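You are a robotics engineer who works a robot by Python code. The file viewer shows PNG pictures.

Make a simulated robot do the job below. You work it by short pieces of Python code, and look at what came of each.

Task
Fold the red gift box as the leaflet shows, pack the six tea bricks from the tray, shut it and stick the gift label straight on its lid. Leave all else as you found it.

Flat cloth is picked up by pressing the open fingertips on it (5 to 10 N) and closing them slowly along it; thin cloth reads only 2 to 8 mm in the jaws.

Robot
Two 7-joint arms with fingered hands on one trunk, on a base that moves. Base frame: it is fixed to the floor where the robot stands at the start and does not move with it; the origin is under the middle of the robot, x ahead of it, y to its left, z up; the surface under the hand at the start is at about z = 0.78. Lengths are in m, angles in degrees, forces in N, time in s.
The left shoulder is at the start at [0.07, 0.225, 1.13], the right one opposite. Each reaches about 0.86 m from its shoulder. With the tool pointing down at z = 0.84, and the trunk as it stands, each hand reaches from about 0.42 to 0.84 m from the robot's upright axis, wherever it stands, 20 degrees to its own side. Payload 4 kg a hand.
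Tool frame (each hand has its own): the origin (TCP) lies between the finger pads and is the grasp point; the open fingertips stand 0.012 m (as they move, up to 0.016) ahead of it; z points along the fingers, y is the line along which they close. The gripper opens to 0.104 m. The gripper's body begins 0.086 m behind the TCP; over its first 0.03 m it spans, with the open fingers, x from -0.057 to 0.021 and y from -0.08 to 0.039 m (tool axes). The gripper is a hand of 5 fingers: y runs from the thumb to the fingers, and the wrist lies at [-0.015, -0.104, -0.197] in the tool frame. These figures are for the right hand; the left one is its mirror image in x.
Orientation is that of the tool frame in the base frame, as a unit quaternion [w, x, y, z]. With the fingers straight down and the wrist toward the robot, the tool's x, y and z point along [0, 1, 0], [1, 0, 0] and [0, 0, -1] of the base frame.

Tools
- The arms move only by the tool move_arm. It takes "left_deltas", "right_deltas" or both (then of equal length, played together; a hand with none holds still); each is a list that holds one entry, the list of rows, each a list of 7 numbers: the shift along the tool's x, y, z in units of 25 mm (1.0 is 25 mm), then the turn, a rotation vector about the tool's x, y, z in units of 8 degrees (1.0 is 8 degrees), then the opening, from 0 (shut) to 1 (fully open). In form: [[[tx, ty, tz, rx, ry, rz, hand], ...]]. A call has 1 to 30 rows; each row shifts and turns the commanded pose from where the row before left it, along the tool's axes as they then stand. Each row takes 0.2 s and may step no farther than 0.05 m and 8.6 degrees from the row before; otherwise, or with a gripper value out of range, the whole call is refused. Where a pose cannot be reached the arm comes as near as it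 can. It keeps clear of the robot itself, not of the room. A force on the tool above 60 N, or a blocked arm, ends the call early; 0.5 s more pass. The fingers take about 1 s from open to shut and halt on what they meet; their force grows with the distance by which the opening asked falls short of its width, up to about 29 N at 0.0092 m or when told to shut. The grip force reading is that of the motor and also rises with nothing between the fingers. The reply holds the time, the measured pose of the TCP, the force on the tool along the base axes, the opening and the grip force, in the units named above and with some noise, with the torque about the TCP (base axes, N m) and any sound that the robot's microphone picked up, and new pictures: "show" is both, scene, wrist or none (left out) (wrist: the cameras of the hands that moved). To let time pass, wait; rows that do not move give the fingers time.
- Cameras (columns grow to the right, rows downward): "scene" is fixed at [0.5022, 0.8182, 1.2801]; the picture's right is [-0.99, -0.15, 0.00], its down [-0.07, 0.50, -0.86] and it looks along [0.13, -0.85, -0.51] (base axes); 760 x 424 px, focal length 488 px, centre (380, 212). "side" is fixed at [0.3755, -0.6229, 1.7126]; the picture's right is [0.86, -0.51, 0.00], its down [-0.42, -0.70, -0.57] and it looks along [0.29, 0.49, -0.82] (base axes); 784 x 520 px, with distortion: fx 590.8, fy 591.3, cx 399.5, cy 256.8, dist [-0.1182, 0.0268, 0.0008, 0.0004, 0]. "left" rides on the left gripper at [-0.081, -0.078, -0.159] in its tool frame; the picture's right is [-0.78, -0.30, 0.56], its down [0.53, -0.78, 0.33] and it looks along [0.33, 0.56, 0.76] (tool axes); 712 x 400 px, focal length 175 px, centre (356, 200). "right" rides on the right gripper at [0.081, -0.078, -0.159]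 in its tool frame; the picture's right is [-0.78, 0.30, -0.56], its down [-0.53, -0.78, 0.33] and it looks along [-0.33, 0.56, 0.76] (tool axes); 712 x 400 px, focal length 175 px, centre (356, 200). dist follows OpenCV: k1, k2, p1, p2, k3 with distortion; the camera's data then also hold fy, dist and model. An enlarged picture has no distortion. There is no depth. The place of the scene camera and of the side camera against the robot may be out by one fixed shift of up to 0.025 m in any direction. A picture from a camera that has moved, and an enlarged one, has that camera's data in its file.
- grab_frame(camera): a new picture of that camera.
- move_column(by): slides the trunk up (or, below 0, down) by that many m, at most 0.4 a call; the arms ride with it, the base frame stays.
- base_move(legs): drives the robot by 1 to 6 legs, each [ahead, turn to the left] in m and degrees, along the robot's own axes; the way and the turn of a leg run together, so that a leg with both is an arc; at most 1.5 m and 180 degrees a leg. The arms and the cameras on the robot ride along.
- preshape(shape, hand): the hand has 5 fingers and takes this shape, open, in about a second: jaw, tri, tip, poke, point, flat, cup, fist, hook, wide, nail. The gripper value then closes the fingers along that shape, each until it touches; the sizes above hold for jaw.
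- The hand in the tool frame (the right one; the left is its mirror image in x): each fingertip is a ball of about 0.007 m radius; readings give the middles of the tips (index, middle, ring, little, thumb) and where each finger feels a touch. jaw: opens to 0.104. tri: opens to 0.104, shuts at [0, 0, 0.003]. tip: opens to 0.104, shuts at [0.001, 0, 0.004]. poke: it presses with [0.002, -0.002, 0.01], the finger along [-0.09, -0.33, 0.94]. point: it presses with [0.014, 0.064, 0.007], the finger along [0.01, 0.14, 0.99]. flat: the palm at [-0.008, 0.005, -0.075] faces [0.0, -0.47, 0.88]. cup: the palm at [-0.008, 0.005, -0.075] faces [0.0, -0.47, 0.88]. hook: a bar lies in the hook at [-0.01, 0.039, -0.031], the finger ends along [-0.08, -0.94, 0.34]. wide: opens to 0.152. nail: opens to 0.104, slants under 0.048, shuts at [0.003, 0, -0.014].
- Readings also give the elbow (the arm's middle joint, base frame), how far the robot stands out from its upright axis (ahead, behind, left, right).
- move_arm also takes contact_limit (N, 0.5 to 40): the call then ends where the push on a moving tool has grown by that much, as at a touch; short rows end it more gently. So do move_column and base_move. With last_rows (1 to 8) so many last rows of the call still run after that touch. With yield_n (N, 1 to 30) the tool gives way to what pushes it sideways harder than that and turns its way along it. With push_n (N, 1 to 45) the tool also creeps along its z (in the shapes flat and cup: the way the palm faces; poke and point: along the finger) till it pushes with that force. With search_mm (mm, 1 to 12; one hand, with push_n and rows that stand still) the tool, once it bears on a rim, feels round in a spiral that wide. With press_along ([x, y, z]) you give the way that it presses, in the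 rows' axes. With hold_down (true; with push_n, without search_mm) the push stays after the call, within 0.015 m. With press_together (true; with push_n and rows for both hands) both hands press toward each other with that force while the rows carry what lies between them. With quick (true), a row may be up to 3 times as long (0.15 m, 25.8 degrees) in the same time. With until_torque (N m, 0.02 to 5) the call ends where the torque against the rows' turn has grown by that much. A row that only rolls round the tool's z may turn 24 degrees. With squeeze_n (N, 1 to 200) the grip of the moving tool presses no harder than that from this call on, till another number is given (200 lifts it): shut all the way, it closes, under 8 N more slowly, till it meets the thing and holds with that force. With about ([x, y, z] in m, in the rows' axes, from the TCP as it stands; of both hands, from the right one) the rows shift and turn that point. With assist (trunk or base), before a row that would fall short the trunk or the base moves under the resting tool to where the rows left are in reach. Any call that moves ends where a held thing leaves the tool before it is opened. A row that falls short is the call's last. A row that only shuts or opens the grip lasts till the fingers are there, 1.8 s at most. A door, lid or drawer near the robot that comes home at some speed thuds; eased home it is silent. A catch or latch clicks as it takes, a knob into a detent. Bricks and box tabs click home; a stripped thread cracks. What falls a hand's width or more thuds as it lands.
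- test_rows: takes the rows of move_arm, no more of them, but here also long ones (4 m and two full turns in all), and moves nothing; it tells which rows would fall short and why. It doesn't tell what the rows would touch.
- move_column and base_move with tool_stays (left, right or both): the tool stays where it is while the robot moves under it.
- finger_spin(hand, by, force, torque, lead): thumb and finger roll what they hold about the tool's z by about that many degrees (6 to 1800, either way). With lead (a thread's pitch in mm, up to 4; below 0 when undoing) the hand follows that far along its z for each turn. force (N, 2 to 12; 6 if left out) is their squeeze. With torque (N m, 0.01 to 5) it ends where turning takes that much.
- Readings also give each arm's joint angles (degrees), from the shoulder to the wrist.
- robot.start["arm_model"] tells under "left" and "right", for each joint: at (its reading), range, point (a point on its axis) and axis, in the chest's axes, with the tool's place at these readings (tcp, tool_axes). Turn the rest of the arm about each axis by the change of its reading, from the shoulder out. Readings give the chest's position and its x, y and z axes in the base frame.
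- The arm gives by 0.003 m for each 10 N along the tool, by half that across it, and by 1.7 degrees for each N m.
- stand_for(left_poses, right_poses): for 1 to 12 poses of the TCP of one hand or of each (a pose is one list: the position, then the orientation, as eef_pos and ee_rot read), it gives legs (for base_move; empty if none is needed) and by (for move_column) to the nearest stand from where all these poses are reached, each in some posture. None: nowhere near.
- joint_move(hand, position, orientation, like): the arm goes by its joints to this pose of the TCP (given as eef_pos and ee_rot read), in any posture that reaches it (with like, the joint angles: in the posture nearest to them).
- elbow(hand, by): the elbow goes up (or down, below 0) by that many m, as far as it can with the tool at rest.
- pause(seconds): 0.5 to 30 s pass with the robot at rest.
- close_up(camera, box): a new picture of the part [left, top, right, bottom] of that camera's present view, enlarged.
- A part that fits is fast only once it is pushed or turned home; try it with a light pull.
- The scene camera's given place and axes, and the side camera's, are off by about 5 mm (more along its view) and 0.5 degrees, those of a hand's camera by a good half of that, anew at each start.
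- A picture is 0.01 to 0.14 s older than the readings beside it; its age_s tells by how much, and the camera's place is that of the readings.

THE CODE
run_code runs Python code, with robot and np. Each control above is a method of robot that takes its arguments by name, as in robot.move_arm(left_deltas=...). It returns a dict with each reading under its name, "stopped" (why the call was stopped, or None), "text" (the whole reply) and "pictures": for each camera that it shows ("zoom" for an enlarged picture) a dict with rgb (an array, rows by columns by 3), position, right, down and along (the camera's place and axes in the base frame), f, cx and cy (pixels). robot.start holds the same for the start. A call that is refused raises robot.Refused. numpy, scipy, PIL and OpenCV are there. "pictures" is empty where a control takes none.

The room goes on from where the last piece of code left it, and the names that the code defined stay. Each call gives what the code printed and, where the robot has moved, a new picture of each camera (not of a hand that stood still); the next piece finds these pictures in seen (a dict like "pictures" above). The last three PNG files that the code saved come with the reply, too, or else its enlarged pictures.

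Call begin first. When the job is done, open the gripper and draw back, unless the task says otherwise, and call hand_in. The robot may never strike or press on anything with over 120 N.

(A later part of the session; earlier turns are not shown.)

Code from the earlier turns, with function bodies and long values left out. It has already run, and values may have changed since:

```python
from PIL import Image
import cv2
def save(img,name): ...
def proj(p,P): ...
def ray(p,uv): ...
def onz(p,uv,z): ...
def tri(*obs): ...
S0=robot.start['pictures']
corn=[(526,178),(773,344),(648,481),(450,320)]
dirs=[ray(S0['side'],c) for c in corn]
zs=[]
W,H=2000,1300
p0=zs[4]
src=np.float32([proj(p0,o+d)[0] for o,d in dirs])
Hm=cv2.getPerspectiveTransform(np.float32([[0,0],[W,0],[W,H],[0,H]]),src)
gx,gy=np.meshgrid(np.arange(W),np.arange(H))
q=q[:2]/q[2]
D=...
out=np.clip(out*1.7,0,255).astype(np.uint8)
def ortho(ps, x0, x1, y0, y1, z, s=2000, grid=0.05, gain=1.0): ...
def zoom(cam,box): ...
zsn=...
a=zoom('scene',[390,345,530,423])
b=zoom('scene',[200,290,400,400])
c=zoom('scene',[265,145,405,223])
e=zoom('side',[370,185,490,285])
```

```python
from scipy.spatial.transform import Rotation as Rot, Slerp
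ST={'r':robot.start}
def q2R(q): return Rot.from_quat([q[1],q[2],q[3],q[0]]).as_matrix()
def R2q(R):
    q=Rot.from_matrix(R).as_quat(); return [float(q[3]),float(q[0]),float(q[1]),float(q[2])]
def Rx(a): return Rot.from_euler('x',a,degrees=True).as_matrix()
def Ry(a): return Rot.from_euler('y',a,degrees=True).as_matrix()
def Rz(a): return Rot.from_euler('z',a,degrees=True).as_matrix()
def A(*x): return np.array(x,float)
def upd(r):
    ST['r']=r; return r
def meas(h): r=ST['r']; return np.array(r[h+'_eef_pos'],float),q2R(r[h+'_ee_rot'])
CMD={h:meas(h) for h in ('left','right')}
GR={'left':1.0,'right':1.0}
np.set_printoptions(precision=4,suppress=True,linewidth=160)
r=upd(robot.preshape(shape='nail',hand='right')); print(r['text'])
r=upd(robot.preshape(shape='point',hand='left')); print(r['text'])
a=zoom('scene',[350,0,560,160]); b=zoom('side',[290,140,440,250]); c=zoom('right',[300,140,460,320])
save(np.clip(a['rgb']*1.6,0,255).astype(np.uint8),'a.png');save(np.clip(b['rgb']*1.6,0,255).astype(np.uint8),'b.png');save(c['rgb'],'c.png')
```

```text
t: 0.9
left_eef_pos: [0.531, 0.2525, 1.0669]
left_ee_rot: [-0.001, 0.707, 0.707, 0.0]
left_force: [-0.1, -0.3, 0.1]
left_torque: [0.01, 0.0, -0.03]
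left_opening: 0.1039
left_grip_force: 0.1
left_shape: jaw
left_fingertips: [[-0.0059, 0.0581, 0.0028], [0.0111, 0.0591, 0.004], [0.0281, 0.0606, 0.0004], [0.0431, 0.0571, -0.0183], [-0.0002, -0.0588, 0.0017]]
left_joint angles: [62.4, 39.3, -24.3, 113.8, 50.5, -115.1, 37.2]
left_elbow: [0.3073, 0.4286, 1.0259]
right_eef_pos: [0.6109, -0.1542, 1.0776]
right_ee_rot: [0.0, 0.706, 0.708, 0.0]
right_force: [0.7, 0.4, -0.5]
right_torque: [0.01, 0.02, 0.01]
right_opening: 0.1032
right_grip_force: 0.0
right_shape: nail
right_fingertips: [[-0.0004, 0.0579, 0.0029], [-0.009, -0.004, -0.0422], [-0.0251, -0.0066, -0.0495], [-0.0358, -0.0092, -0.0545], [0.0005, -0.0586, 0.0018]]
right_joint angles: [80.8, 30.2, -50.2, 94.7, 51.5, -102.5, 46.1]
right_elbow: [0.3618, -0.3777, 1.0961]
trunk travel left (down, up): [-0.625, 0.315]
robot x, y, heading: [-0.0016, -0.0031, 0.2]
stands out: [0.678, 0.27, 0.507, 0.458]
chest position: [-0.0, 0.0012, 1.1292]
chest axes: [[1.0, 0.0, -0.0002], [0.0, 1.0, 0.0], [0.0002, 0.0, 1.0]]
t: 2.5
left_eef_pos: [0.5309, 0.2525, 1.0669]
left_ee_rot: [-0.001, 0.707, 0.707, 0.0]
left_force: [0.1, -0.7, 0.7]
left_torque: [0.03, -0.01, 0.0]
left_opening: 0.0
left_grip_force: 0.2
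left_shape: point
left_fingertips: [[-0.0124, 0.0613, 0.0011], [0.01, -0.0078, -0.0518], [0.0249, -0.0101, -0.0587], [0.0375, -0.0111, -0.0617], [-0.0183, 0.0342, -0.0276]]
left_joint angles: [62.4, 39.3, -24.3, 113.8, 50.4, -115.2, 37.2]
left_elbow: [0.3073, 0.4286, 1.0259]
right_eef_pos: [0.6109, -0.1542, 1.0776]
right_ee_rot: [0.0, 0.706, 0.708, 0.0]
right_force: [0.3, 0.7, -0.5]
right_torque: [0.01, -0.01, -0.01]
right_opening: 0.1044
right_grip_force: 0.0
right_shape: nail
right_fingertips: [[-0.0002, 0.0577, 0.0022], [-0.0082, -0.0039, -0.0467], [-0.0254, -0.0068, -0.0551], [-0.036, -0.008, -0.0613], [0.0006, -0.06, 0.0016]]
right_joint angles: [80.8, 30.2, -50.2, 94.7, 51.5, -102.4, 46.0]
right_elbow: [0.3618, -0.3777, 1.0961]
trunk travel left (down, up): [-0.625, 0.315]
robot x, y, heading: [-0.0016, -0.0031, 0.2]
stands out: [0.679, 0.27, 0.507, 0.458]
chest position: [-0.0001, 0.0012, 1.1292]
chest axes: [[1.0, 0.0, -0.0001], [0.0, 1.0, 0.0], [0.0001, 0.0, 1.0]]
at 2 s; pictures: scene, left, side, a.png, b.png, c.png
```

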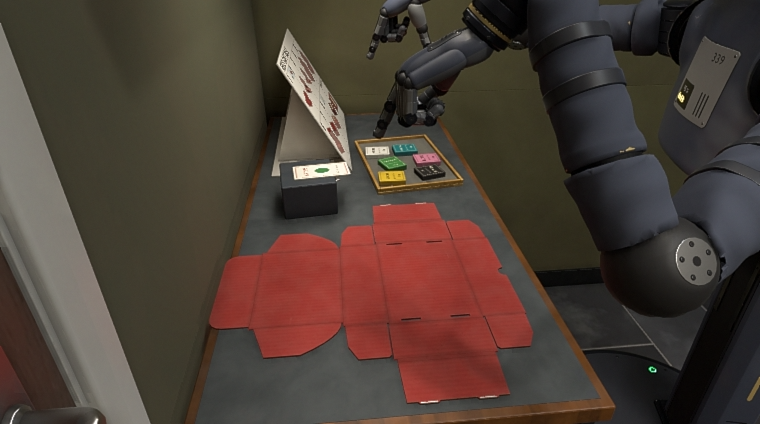

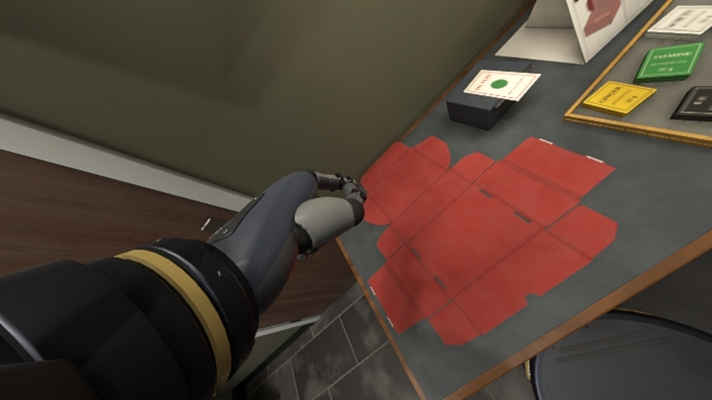

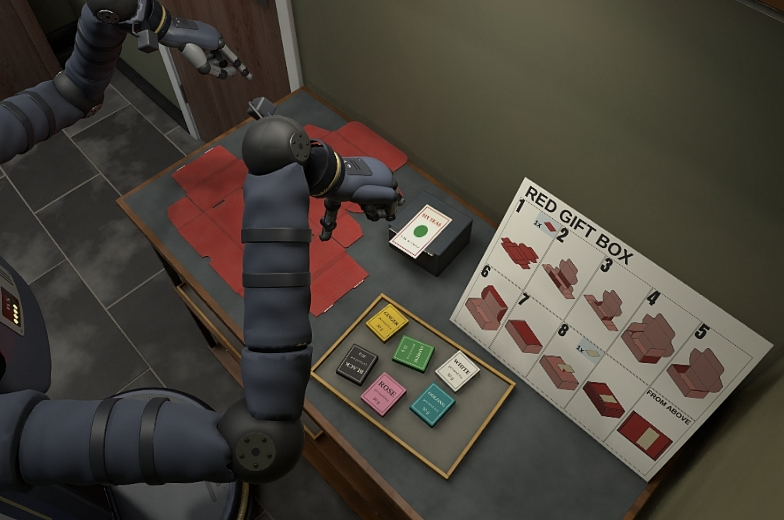

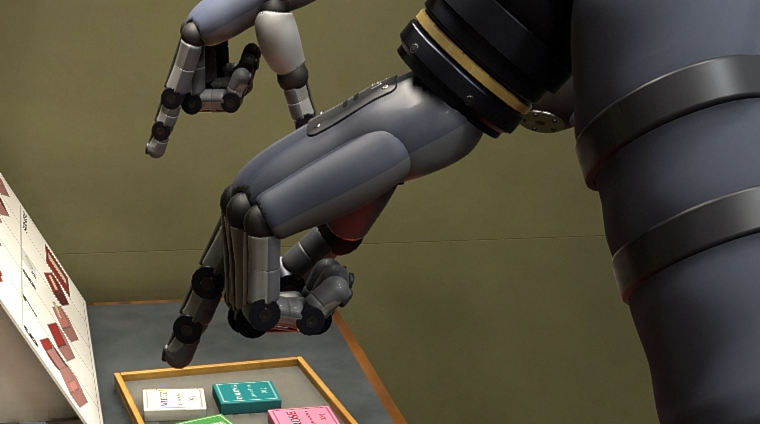

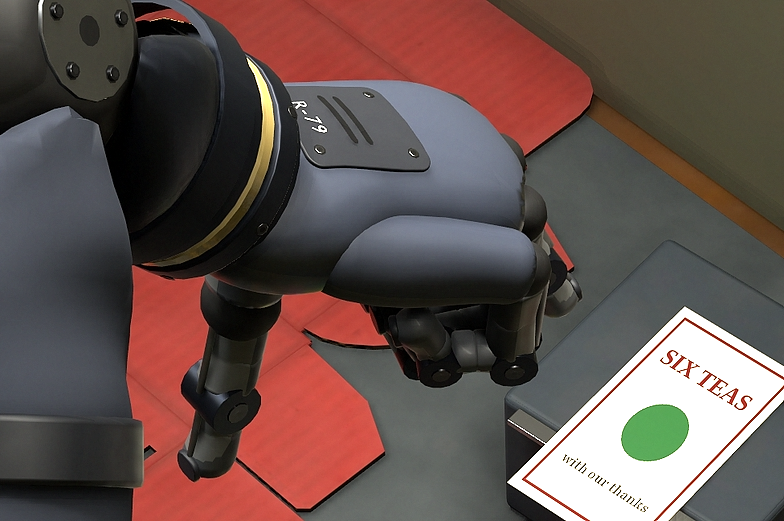

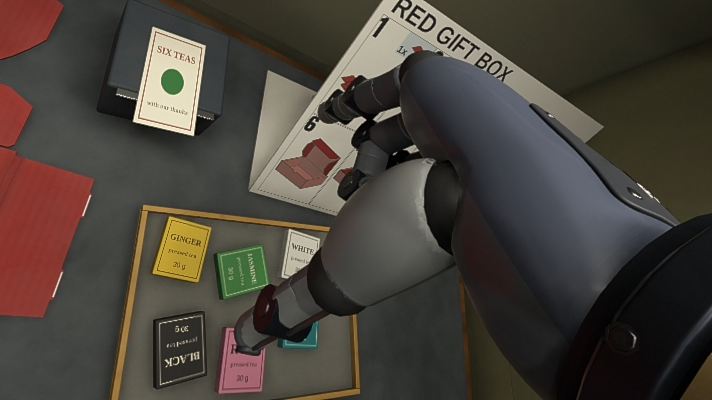

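```python
r=upd(robot.base_move(legs=[[0,13.5]])); print(r['text'])
TH=13.7; RW=Rz(TH)
def b2w(p): return np.array(p)@RW      # base -> work
def w2b(p): return np.array(p)@RW.T
def meas(h):
    r=ST['r']; return b2w(r[h+'_eef_pos']),RW.T@q2R(r[h+'_ee_rot'])
def sync(*hs):
    for h in (hs or ('left','right')): CMD[h]=meas(h)
sync()
def Wp(p):
    q=dict(p)
    for k in ('position','right','down','along'): q[k]=b2w(p[k])
    if p.get('_cam') in OFF: q['position']=q['position']+OFF[p['_cam']]
    return q
OFF={}
def zoom(cam,box):
    p=robot.close_up(camera=cam,box=[int(b) for b in box])['pictures']['zoom']; p['_cam']=cam; return Wp(p)
def grab(cam):
    p=robot.grab_frame(camera=cam)['pictures'][cam]; p['_cam']=cam; return Wp(p)
R0=np.array([[0,1,0],[1,0,0],[0,0,-1]],float)   # fingers down, wrist to the robot
def mkrows(start,poses,g0):
    rows=[];p,R=start
    for (p2,R2,g) in poses:
        d=R.T@(p2-p)/0.025; rv=np.degrees(Rot.from_matrix(R.T@R2).as_rotvec())/8
        rows.append([*map(float,d),*map(float,rv),float(np.clip(g,0,1))]); p,R=p2,R2
    return rows
def interp(a,b,n,about=None):
    (p,R,g),(p2,R2,g2)=a,b
    rv=Rot.from_matrix(R.T@R2).as_rotvec(); out=[]
    c=np.zeros(3) if about is None else np.array(about)
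    for i in range(1,n+1):
        t=i/n; Ri=R@Rot.from_rotvec(rv*t).as_matrix()
        ci=(p+R@c)*(1-t)+(p2+R2@c)*t
        out.append((ci-Ri@c,Ri,g+(g2-g)*t))
    return out
def nsteps(a,b,step,rstep):
    return max(1,int(np.ceil(np.linalg.norm(b[0]-a[0])/step-1e-9)),int(np.ceil(np.degrees(np.linalg.norm(Rot.from_matrix(a[1].T@b[1]).as_rotvec()))/rstep-1e-9)))
def cur(h): return (CMD[h][0],CMD[h][1],GR[h])
def show(r,hs=('left','right')):
    s='t=%.1f stopped=%s'%(r['t'],r['stopped'])
    for h in hs:
        p,R=meas(h); e=p-CMD[h][0]; ae=np.degrees(np.linalg.norm(Rot.from_matrix(CMD[h][1].T@R).as_rotvec()))
        s+='\n  %s p=%s err=%s %.1fdeg F=%s op=%.4f gf=%.1f'%(h[0],p.round(4),(e*1000).round(1),ae,b2w(r[h+'_force']).round(1),r[h+'_opening'],r[h+'_grip_force'])
    known=('t:','left_eef','left_ee_','left_force:','left_torque','left_opening','left_grip','left_shape','left_fingertips','left_joint','left_elbow','right_eef','right_ee_','right_force:','right_torque','right_opening','right_grip','right_shape','right_fingertips','right_joint','right_elbow','trunk travel','robot x','stands out','chest')
    for l in r['text'].split('\n'):
        if l.strip() and not l.startswith(known): s+='\n  | '+l
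    print(s)
def play(L=None,Rr=None,quiet=False,**kw):
    # L, Rr: lists of (p,R,g) in the work frame, one per row
    P={h:v for h,v in (('left',L),('right',Rr)) if v}
    n=max(len(v) for v in P.values())
    for h in P: P[h]=list(P[h])+[P[h][-1]]*(n-len(P[h]))
    for i in range(0,n,30):
        args={h+'_deltas':[mkrows(CMD[h],P[h][i:i+30],GR[h])] for h in P}
        r=upd(robot.move_arm(**args,**kw))
        for h in P:
            last=P[h][i:i+30][-1]; CMD[h]=(last[0].copy(),last[1].copy()); GR[h]=last[2]
        if r['stopped'] or not quiet or i+30<n and False: 
            if r['stopped'] or i+30>=n: show(r,tuple(P))
        if r['stopped'] or kw.get('push_n') or kw.get('yield_n'):
            sync(*P)
            if r['stopped']: return r
    return r
def plan(h,wps,step=0.03,rstep=7,about=None,start=None):
    out=[];a=start or cur(h)
    for w in wps:
        p,R,g=(list(w)+[None,None])[:3]
        b=(a[0] if p is None else np.array(p,float),a[1] if R is None else R,a[2] if g is None else g)
        out+=interp(a,b,nsteps(a,b,step,rstep),about); a=b
    return out
def go(h,*wps,step=0.03,rstep=7,about=None,**kw):
    ps=plan(h,wps,step,rstep,about)
    return play(ps if h=='left' else None,ps if h=='right' else None,**kw)
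def test(h,*wps,start=None):
    ps=plan(h,wps,0.2,25)
    r=robot.test_rows(**{h+'_deltas':[mkrows(CMD[h],ps,GR[h])]}); return r['text']
def tips(h):
    p,R=meas(h); return p+np.array(ST['r'][h+'_fingertips'])@R.T
def shape(h,s):
    r=upd(robot.preshape(shape=s,hand=h)); GR[h]=1.0; return r
print(meas('left'),meas('right'))
for g in (0.46,0.35,0.25,0.15,0.05,0.0):
    r=go('right',(None,None,g),quiet=True); print(g,r['right_opening'],r['right_fingertips'])
r=go('right',(None,None,0.3),quiet=True)
a=zoom('scene',[330,0,470,90]); c=zoom('right',[300,160,420,280])
save(np.clip(a['rgb']*1.6,0,255).astype(np.uint8),'a.png');save(c['rgb'],'c.png')
```

```text
t: 4.3
left_eef_pos: [0.4581, 0.3679, 1.0652]
left_ee_rot: [0.0, 0.62, 0.784, -0.001]
left_force: [-0.3, 0.4, 0.1]
left_torque: [-0.02, -0.01, -0.01]
left_opening: 0.0958
left_grip_force: 0.1
left_shape: point
left_fingertips: [[-0.0128, 0.0619, 0.0006], [0.0091, -0.007, -0.0581], [0.0253, -0.0097, -0.0621], [0.0368, -0.0106, -0.067], [-0.0182, 0.0311, -0.0273]]
left_joint angles: [62.4, 39.3, -24.4, 113.8, 50.4, -115.1, 37.2]
left_elbow: [0.201, 0.4898, 1.0263]
right_eef_pos: [0.6309, -0.008, 1.0748]
right_ee_rot: [0.0, 0.62, 0.785, 0.0]
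right_force: [0.0, -0.8, -0.3]
right_torque: [0.02, 0.03, 0.0]
right_opening: 0.1044
right_grip_force: 0.1
right_shape: nail
right_fingertips: [[-0.0002, 0.0577, 0.0022], [-0.0082, -0.0039, -0.0467], [-0.0254, -0.0068, -0.0551], [-0.036, -0.008, -0.0613], [0.0006, -0.06, 0.0016]]
right_joint angles: [80.8, 30.2, -50.2, 94.7, 51.5, -102.4, 46.0]
right_elbow: [0.4382, -0.2844, 1.0955]
trunk travel left (down, up): [-0.625, 0.315]
robot x, y, heading: [-0.0025, -0.0031, 13.3]
stands out: [0.679, 0.27, 0.507, 0.458]
chest position: [0.0002, 0.0009, 1.1292]
chest axes: [[0.9727, 0.232, -0.0003], [-0.232, 0.9727, 0.0003], [0.0003, -0.0002, 1.0]]
(array([0.5322, 0.2489, 1.0652]), array([[ 0.0065,  1.    , -0.0016],
       [ 1.    , -0.0065, -0.0012],
       [-0.0012, -0.0016, -1.    ]])) (array([ 0.6111, -0.1572,  1.0748]), array([[ 0.0053,  1.    ,  0.    ],
       [ 1.    , -0.0053,  0.    ],
       [ 0.    ,  0.    , -1.    ]]))
0.46 0.0482 [[0.0016, 0.0307, -0.0135], [-0.0082, -0.0039, -0.0467], [-0.0254, -0.0068, -0.0551], [-0.0365, -0.0087, -0.0626], [0.0021, -0.0309, -0.0144]]
0.35 0.0361 [[0.0021, 0.0241, -0.014], [-0.0082, -0.0039, -0.0467], [-0.0254, -0.0068, -0.0551], [-0.0365, -0.0087, -0.0626], [0.0013, -0.0256, -0.0152]]
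0.25 0.0261 [[0.0018, 0.0204, -0.0142], [-0.0082, -0.0039, -0.0467], [-0.0254, -0.0068, -0.0551], [-0.0365, -0.0087, -0.0626], [0.0023, -0.0219, -0.0157]]
0.15 0.0162 [[0.0036, 0.0147, -0.0137], [-0.0082, -0.0039, -0.0467], [-0.0254, -0.0068, -0.0551], [-0.0365, -0.0087, -0.0626], [0.0032, -0.0147, -0.0153]]
0.05 0.0056 [[0.0041, 0.0085, -0.0142], [-0.0082, -0.0039, -0.0467], [-0.0257, -0.0075, -0.0559], [-0.0365, -0.0087, -0.0626], [0.0021, -0.0102, -0.0162]]
0.0 0.0 [[0.0043, 0.0043, -0.0141], [-0.01, -0.0037, -0.049], [-0.0251, -0.0075, -0.0577], [-0.0365, -0.0079, -0.0642], [0.0011, -0.0063, -0.0157]]
at 13 s; pictures: scene, right, left, side, a.png, c.png
```

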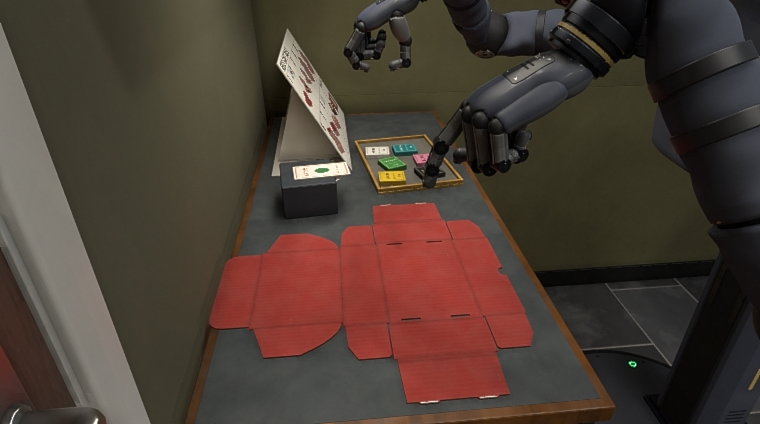

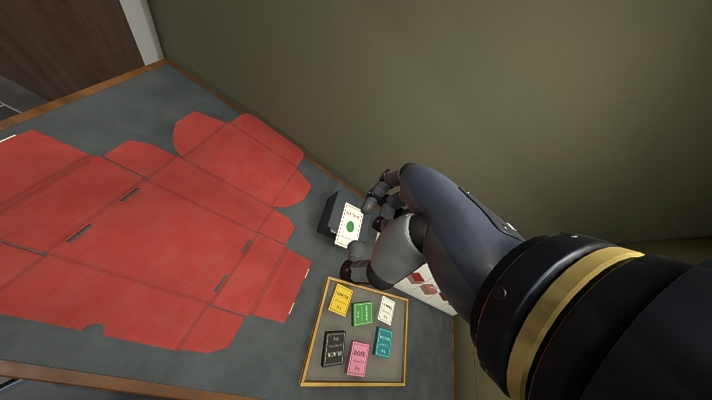

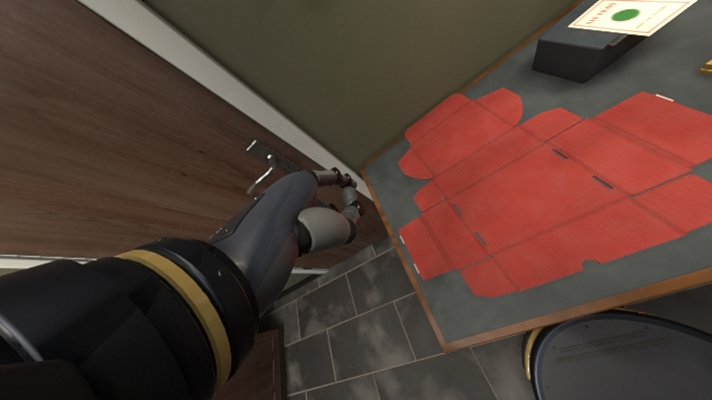

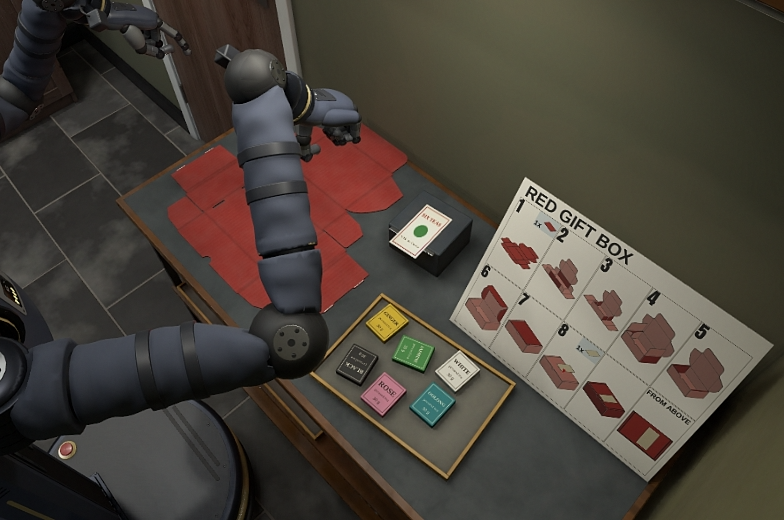

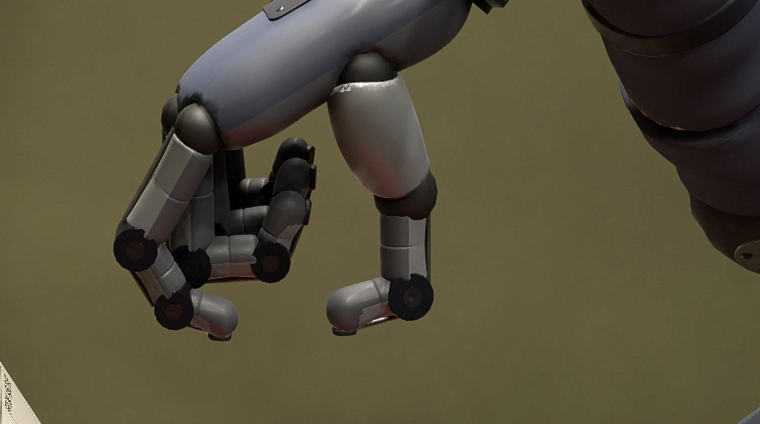

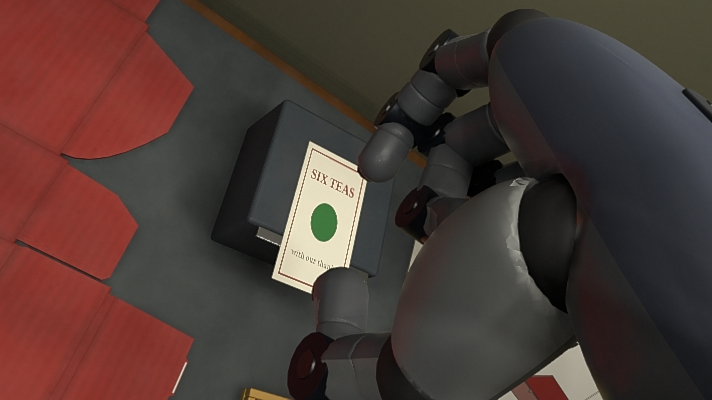

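```python
go('right',(A(0.56,-0.22,1.00),R0,0.3))
go('left',(A(0.55,0.27,0.98),R0))
def zooms(cam,x0,x1,y0,y1,z=0.78,nx=2,ny=2,base=None):
    b=base or grab(cam); out=[b]
    xs=np.linspace(x0,x1,nx+1); ys=np.linspace(y0,y1,ny+1); h,w=b['rgb'].shape[:2]
    for i in range(nx):
        for j in range(ny):
            uv=proj(b,[[xs[i+a],ys[j+c],z] for a in (0,1) for c in (0,1)])
            lo=np.maximum(uv.min(0)-3,0); hi=np.minimum(uv.max(0)+3,[w,h])
            if (hi-lo).min()>12: out.append(zoom(cam,[lo[0],lo[1],hi[0],hi[1]]))
    return out
Z={c:zooms(c,0.38,0.90,-0.22,0.33,nx=3,ny=3) for c in ('scene','left','right','side')}
for c,n in (('left','a'),('right','b'),('side','c')): save(ortho(Z[c],0.36,0.92,-0.25,0.36,0.78,s=1600,gain=1.3),n+'.png')
```

```text
t=14.3 stopped=None
  r p=[ 0.5597 -0.2208  1.0015] err=[-0.3 -0.8  1.5] 0.3deg F=[0.4 0.4 0.2] op=0.0312 gf=0.0
  | right joints allow a turn about the tool's z of: [150.0, -200.0]
t=15.4 stopped=None
  l p=[0.5509 0.2707 0.9821] err=[0.9 0.7 2.1] 0.4deg F=[ 0.3 -0.2  0.6] op=0.0958 gf=0.1
  | left joints allow a turn about the tool's z of: [200.0, -150.0]
at 15 s; pictures: scene, right, left, side, a.png, b.png, c.png
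```

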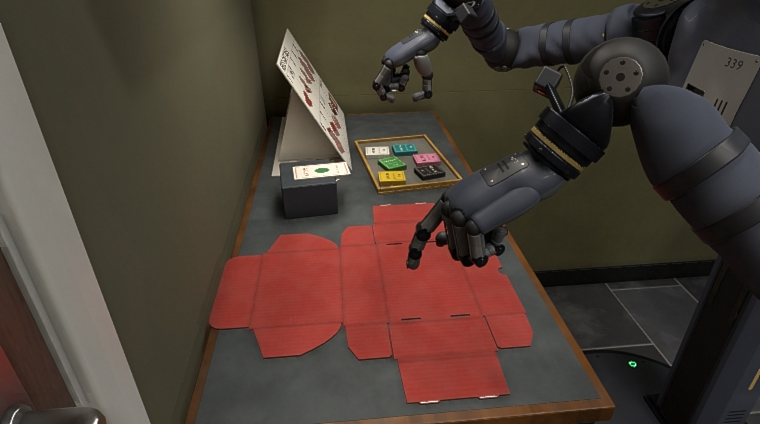

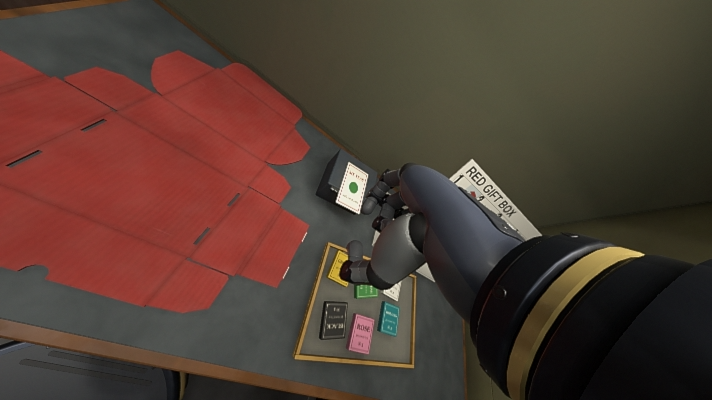

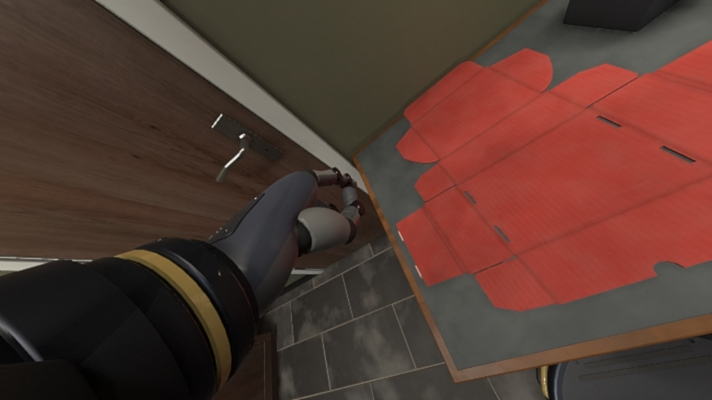

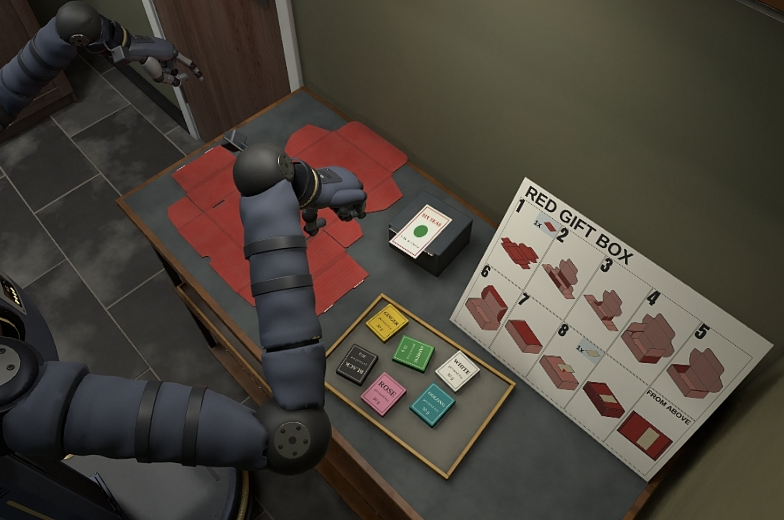

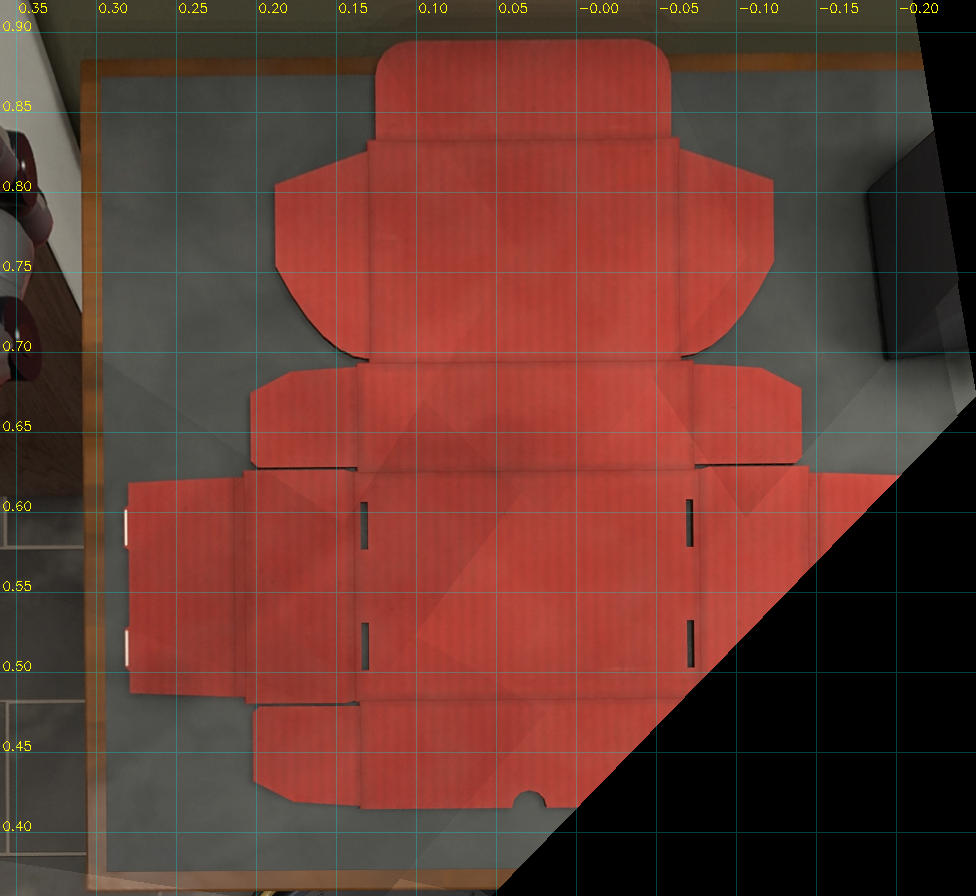

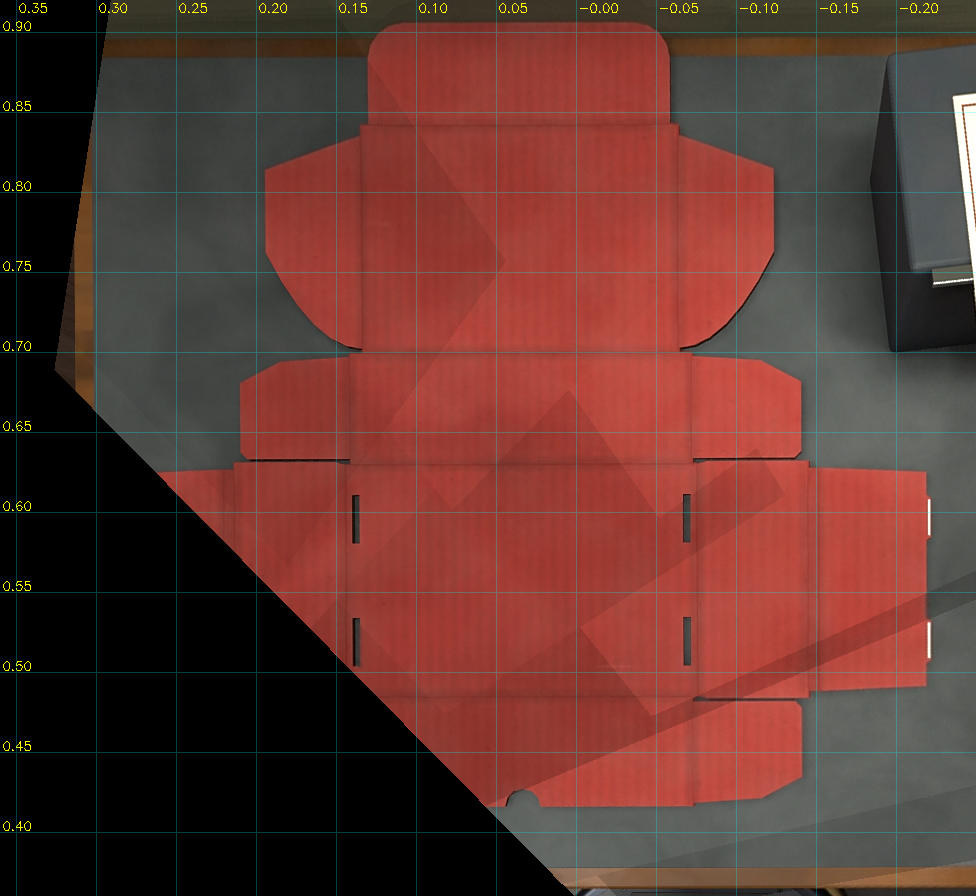

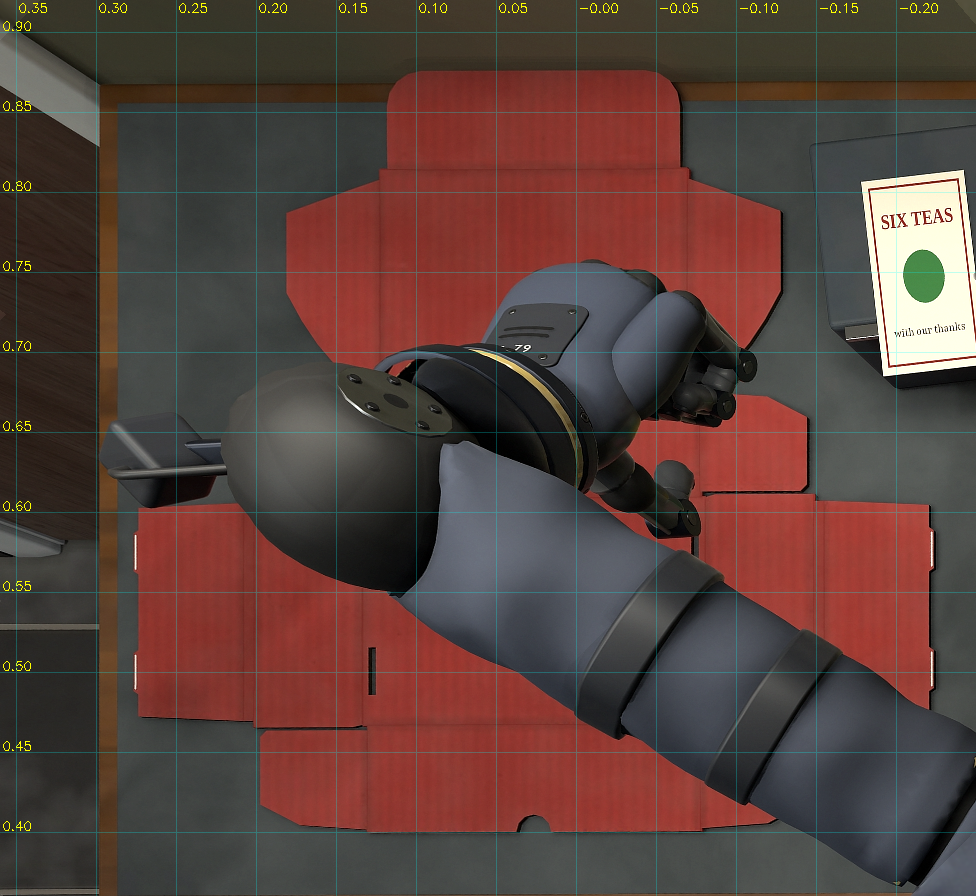

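```python
def tipoff(h,i=0): return np.array(ST['r'][h+'_fingertips'][i])
def at(h,P,R,off=None):
    off=tipoff(h) if off is None else off
    return np.array(P,float)-R@off
PT={'left':A(-0.0128,0.0619,0.0006),'right':A(0.0128,0.0619,0.0006)}
go('left',(at('left',(0.68,0.255,0.81),R0,PT['left']),R0))
r=go('left',(at('left',(0.68,0.255,0.775),R0,PT['left']),R0),step=0.002,contact_limit=2.0)
print(r['text'])
print(tips('left')[0])
r=upd(robot.pause(seconds=1)); show(r); print(tips('left')[0])
ZS=[zoom('scene',[300,330,400,386])]
save(ZS[0]['rgb'],'a.png')
```

```text
t=17.2 stopped=None
  l p=[0.618  0.2688 0.8107] err=[-0.1  1.   0.1] 0.1deg F=[-0.  -0.2  0. ] op=0.0958 gf=0.1
  | left joints allow a turn about the tool's z of: [120.0, -150.0]
t=21.0 stopped=stopped in row 17 (left hand): the force on the tool changed by as much as was asked; the commanded pose now lies on the row's line, as far along as the tool got
  l p=[0.6172 0.2698 0.786 ] err=[-0.9  2.  10.4] 0.3deg F=[0.7 0.2 1.5] op=0.0000 gf=0.2
  | left_touch: [[-0.0139, 0.062, 0.0061], -, -, -, -]
  | left joints allow a turn about the tool's z of: [120.0, -140.0]
  | stopped in row 17 (left hand): the force on the tool changed by as much as was asked; the commanded pose now lies on the row's line, as far along as the tool got
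t: 21.0
left_eef_pos: [0.5357, 0.4083, 0.786]
left_ee_rot: [0.002, 0.617, 0.787, 0.001]
left_force: [0.6, 0.4, 1.5]
left_torque: [0.02, -0.12, 0.04]
left_opening: 0.0
left_grip_force: 0.2
left_shape: point
left_fingertips: [[-0.0149, 0.0618, -0.0005], [0.0091, -0.007, -0.0581], [0.0253, -0.0097, -0.0621], [0.0368, -0.0106, -0.067], [-0.0182, 0.0311, -0.0273]]
left_touch: [[-0.0139, 0.062, 0.0061], -, -, -, -]
left_joint angles: [37.9, 41.0, -39.0, 93.1, 33.4, -68.8, 33.7]
left_elbow: [0.132, 0.4774, 0.9362]
right_eef_pos: [0.5945, -0.0807, 1.0014]
right_ee_rot: [0.0, 0.616, 0.787, 0.0]
right_force: [0.5, 0.4, -0.3]
right_torque: [-0.03, 0.02, 0.02]
right_opening: 0.0312
right_grip_force: 0.0
right_shape: nail
right_fingertips: [[0.0023, 0.0228, -0.0143], [-0.0073, -0.003, -0.0471], [-0.0246, -0.0074, -0.0553], [-0.0357, -0.0093, -0.061], [0.0009, -0.0243, -0.0148]]
right_joint angles: [66.4, 45.9, -46.5, 111.9, 52.6, -96.6, 47.4]
right_elbow: [0.3908, -0.3703, 1.0459]
left joints allow a turn about the tool's z of: [120.0, -140.0]
trunk travel left (down, up): [-0.626, 0.314]
robot x, y, heading: [-0.0025, -0.0031, 13.3]
stands out: [0.688, 0.27, 0.513, 0.532]
chest position: [-0.0009, -0.0006, 1.1296]
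chest axes: [[0.9727, 0.2322, 0.0003], [-0.2322, 0.9727, 0.0001], [-0.0003, -0.0001, 1.0]]
stopped in row 17 (left hand): the force on the tool changed by as much as was asked; the commanded pose now lies on the row's line, as far along as the tool got
[0.679  0.255  0.7868]
t=22.0 stopped=None
  l p=[0.6173 0.2697 0.7859] err=[ 0.2 -0.1 -0.1] 0.0deg F=[0.3 0.8 1.8] op=0.0000 gf=0.0
  r p=[ 0.5586 -0.2192  1.0014] err=[-1.4  0.8  1.4] 0.2deg F=[-0.6 -0.5 -0.7] op=0.0312 gf=0.0
  | left_mean force: [-0.4, 0.12, 1.93]
  | left_touch: [[-0.014, 0.0623, 0.0063], -, -, -, -]
  | right_mean force: [0.06, 0.03, 0.11]
[0.6792 0.2549 0.7867]
at 22 s; pictures: scene, left, side, a.png
```

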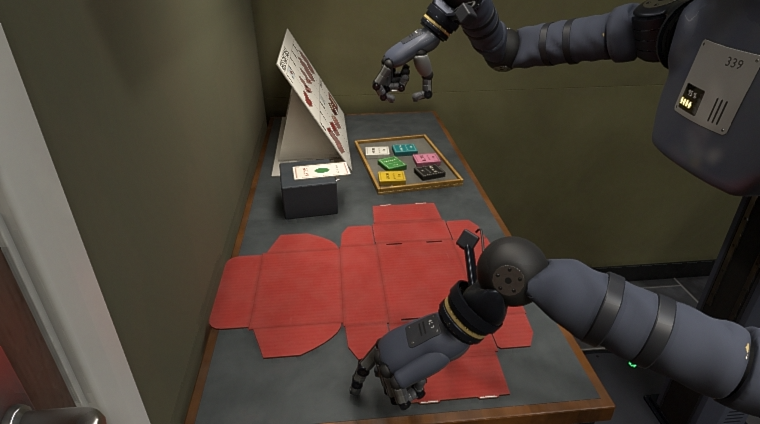

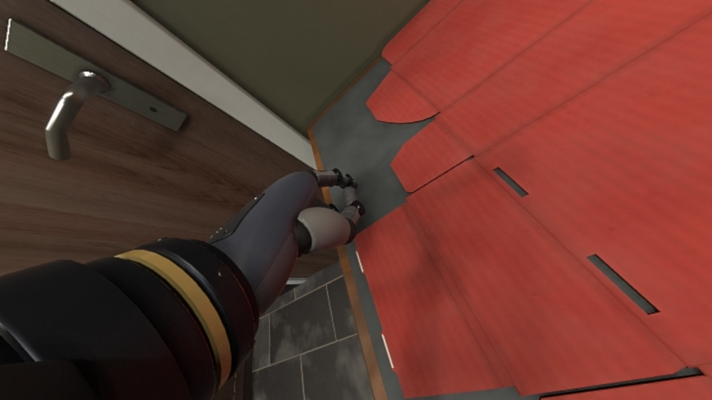

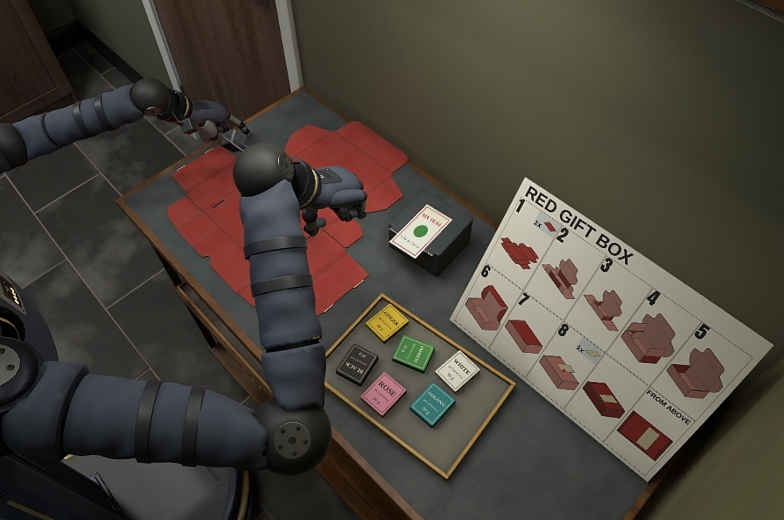

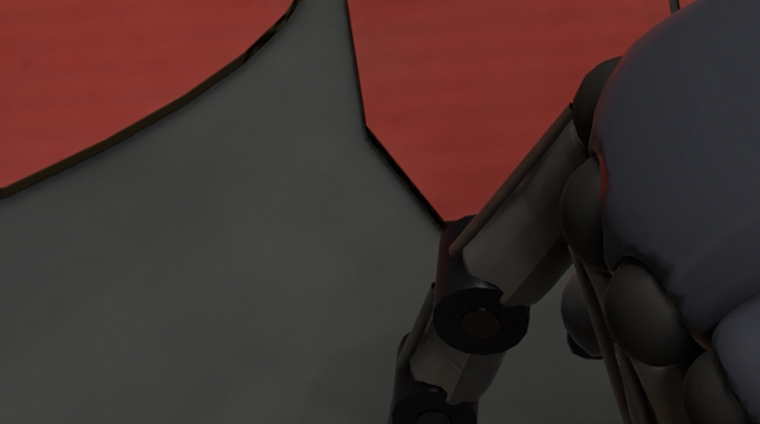

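```python
VIEWS=[]
def view(cam):
    v=zooms(cam,0.38,0.90,-0.22,0.33,nx=3,ny=3)
    VIEWS.append(dict(cam=cam,ps=v,tool=meas(cam) if cam in('left','right') else None))
for c in ('left','right','scene','side'):
    VIEWS.append(dict(cam=c,ps=Z[c],tool=None))
go('left',(CMD['left'][0]+A(0,0,0.06),None),quiet=True)
go('right',(A(0.50,-0.36,1.02),R0),quiet=True)
for p,R in [(A(0.58,0.16,0.90),R0),(A(0.52,0.10,0.97),Rz(-35)@R0),(A(0.64,0.22,0.95),Rz(-70)@R0),(A(0.50,0.18,0.92),Ry(-20)@Rz(-15)@R0)]:
    r=go('left',(p,R)); robot.pause(seconds=0.5); view('left')
go('left',(A(0.50,0.40,1.02),R0),quiet=True); robot.pause(seconds=0.5)
view('scene')
for p,R in [(A(0.56,-0.06,0.92),R0),(A(0.52,-0.02,0.97),Rz(35)@R0),(A(0.60,-0.10,0.98),Rz(70)@R0),(A(0.50,-0.10,0.92),Ry(-20)@Rz(15)@R0)]:
    r=go('right',(p,R)); robot.pause(seconds=0.5); view('right')
go('right',(A(0.45,-0.42,1.0),Rz(-20)@R0),quiet=True); robot.pause(seconds=0.5); view('side')
print(len(VIEWS))
```

```text
t=25.9 stopped=None
  l p=[0.5811 0.1584 0.8996] err=[ 1.1 -1.6 -0.4] 0.4deg F=[ 0.3  0.3 -0.1] op=0.0960 gf=0.1
  | left joints allow a turn about the tool's z of: [200.0, -130.0]
t=27.8 stopped=None
  l p=[0.5231 0.0974 0.9687] err=[ 3.1 -2.6 -1.3] 0.4deg F=[ 0.3  0.3 -0.6] op=0.0960 gf=0.1
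  | left joints allow a turn about the tool's z of: [190.0, -160.0]
t=29.9 stopped=None
  l p=[0.6429 0.2183 0.9476] err=[ 2.9 -1.7 -2.4] 0.6deg F=[-0.3 -0.4 -0.1] op=0.0960 gf=0.1
  | left joints allow a turn about the tool's z of: [50.0, -200.0]
t=32.6 stopped=None
  l p=[0.5008 0.1779 0.9199] err=[ 0.8 -2.1 -0.1] 0.1deg F=[ 0.5  0.1 -0.2] op=0.0960 gf=0.0
  | left joints allow a turn about the tool's z of: [240.0, -70.0]
t=38.5 stopped=None
  r p=[ 0.5588 -0.0615  0.922 ] err=[-1.2 -1.5  2. ] 0.2deg F=[-0.7  0.3 -0.7] op=0.0312 gf=0.2
  | right joints allow a turn about the tool's z of: [120.0, -210.0]
t=40.5 stopped=None
  r p=[ 0.5183 -0.0194  0.9718] err=[-1.7  0.6  1.8] 0.5deg F=[-0.7  0.9  0.5] op=0.0312 gf=0.0
  | right joints allow a turn about the tool's z of: [160.0, -190.0]
t=42.4 stopped=None
  r p=[ 0.6    -0.0979  0.9826] err=[-0.   2.1  2.6] 0.6deg F=[-0.3  0.4 -0.2] op=0.0312 gf=0.0
  | right joints allow a turn about the tool's z of: [200.0, -70.0]
t=45.1 stopped=None
  r p=[ 0.5003 -0.0992  0.9212] err=[0.3 0.8 1.2] 0.1deg F=[-0.5  0.1  0. ] op=0.0312 gf=0.1
  | right joints allow a turn about the tool's z of: [40.0, -250.0]
14
at 49 s; pictures: scene, right, left, side, 209_zoom.png, 210_zoom.png, 211_zoom.png
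```

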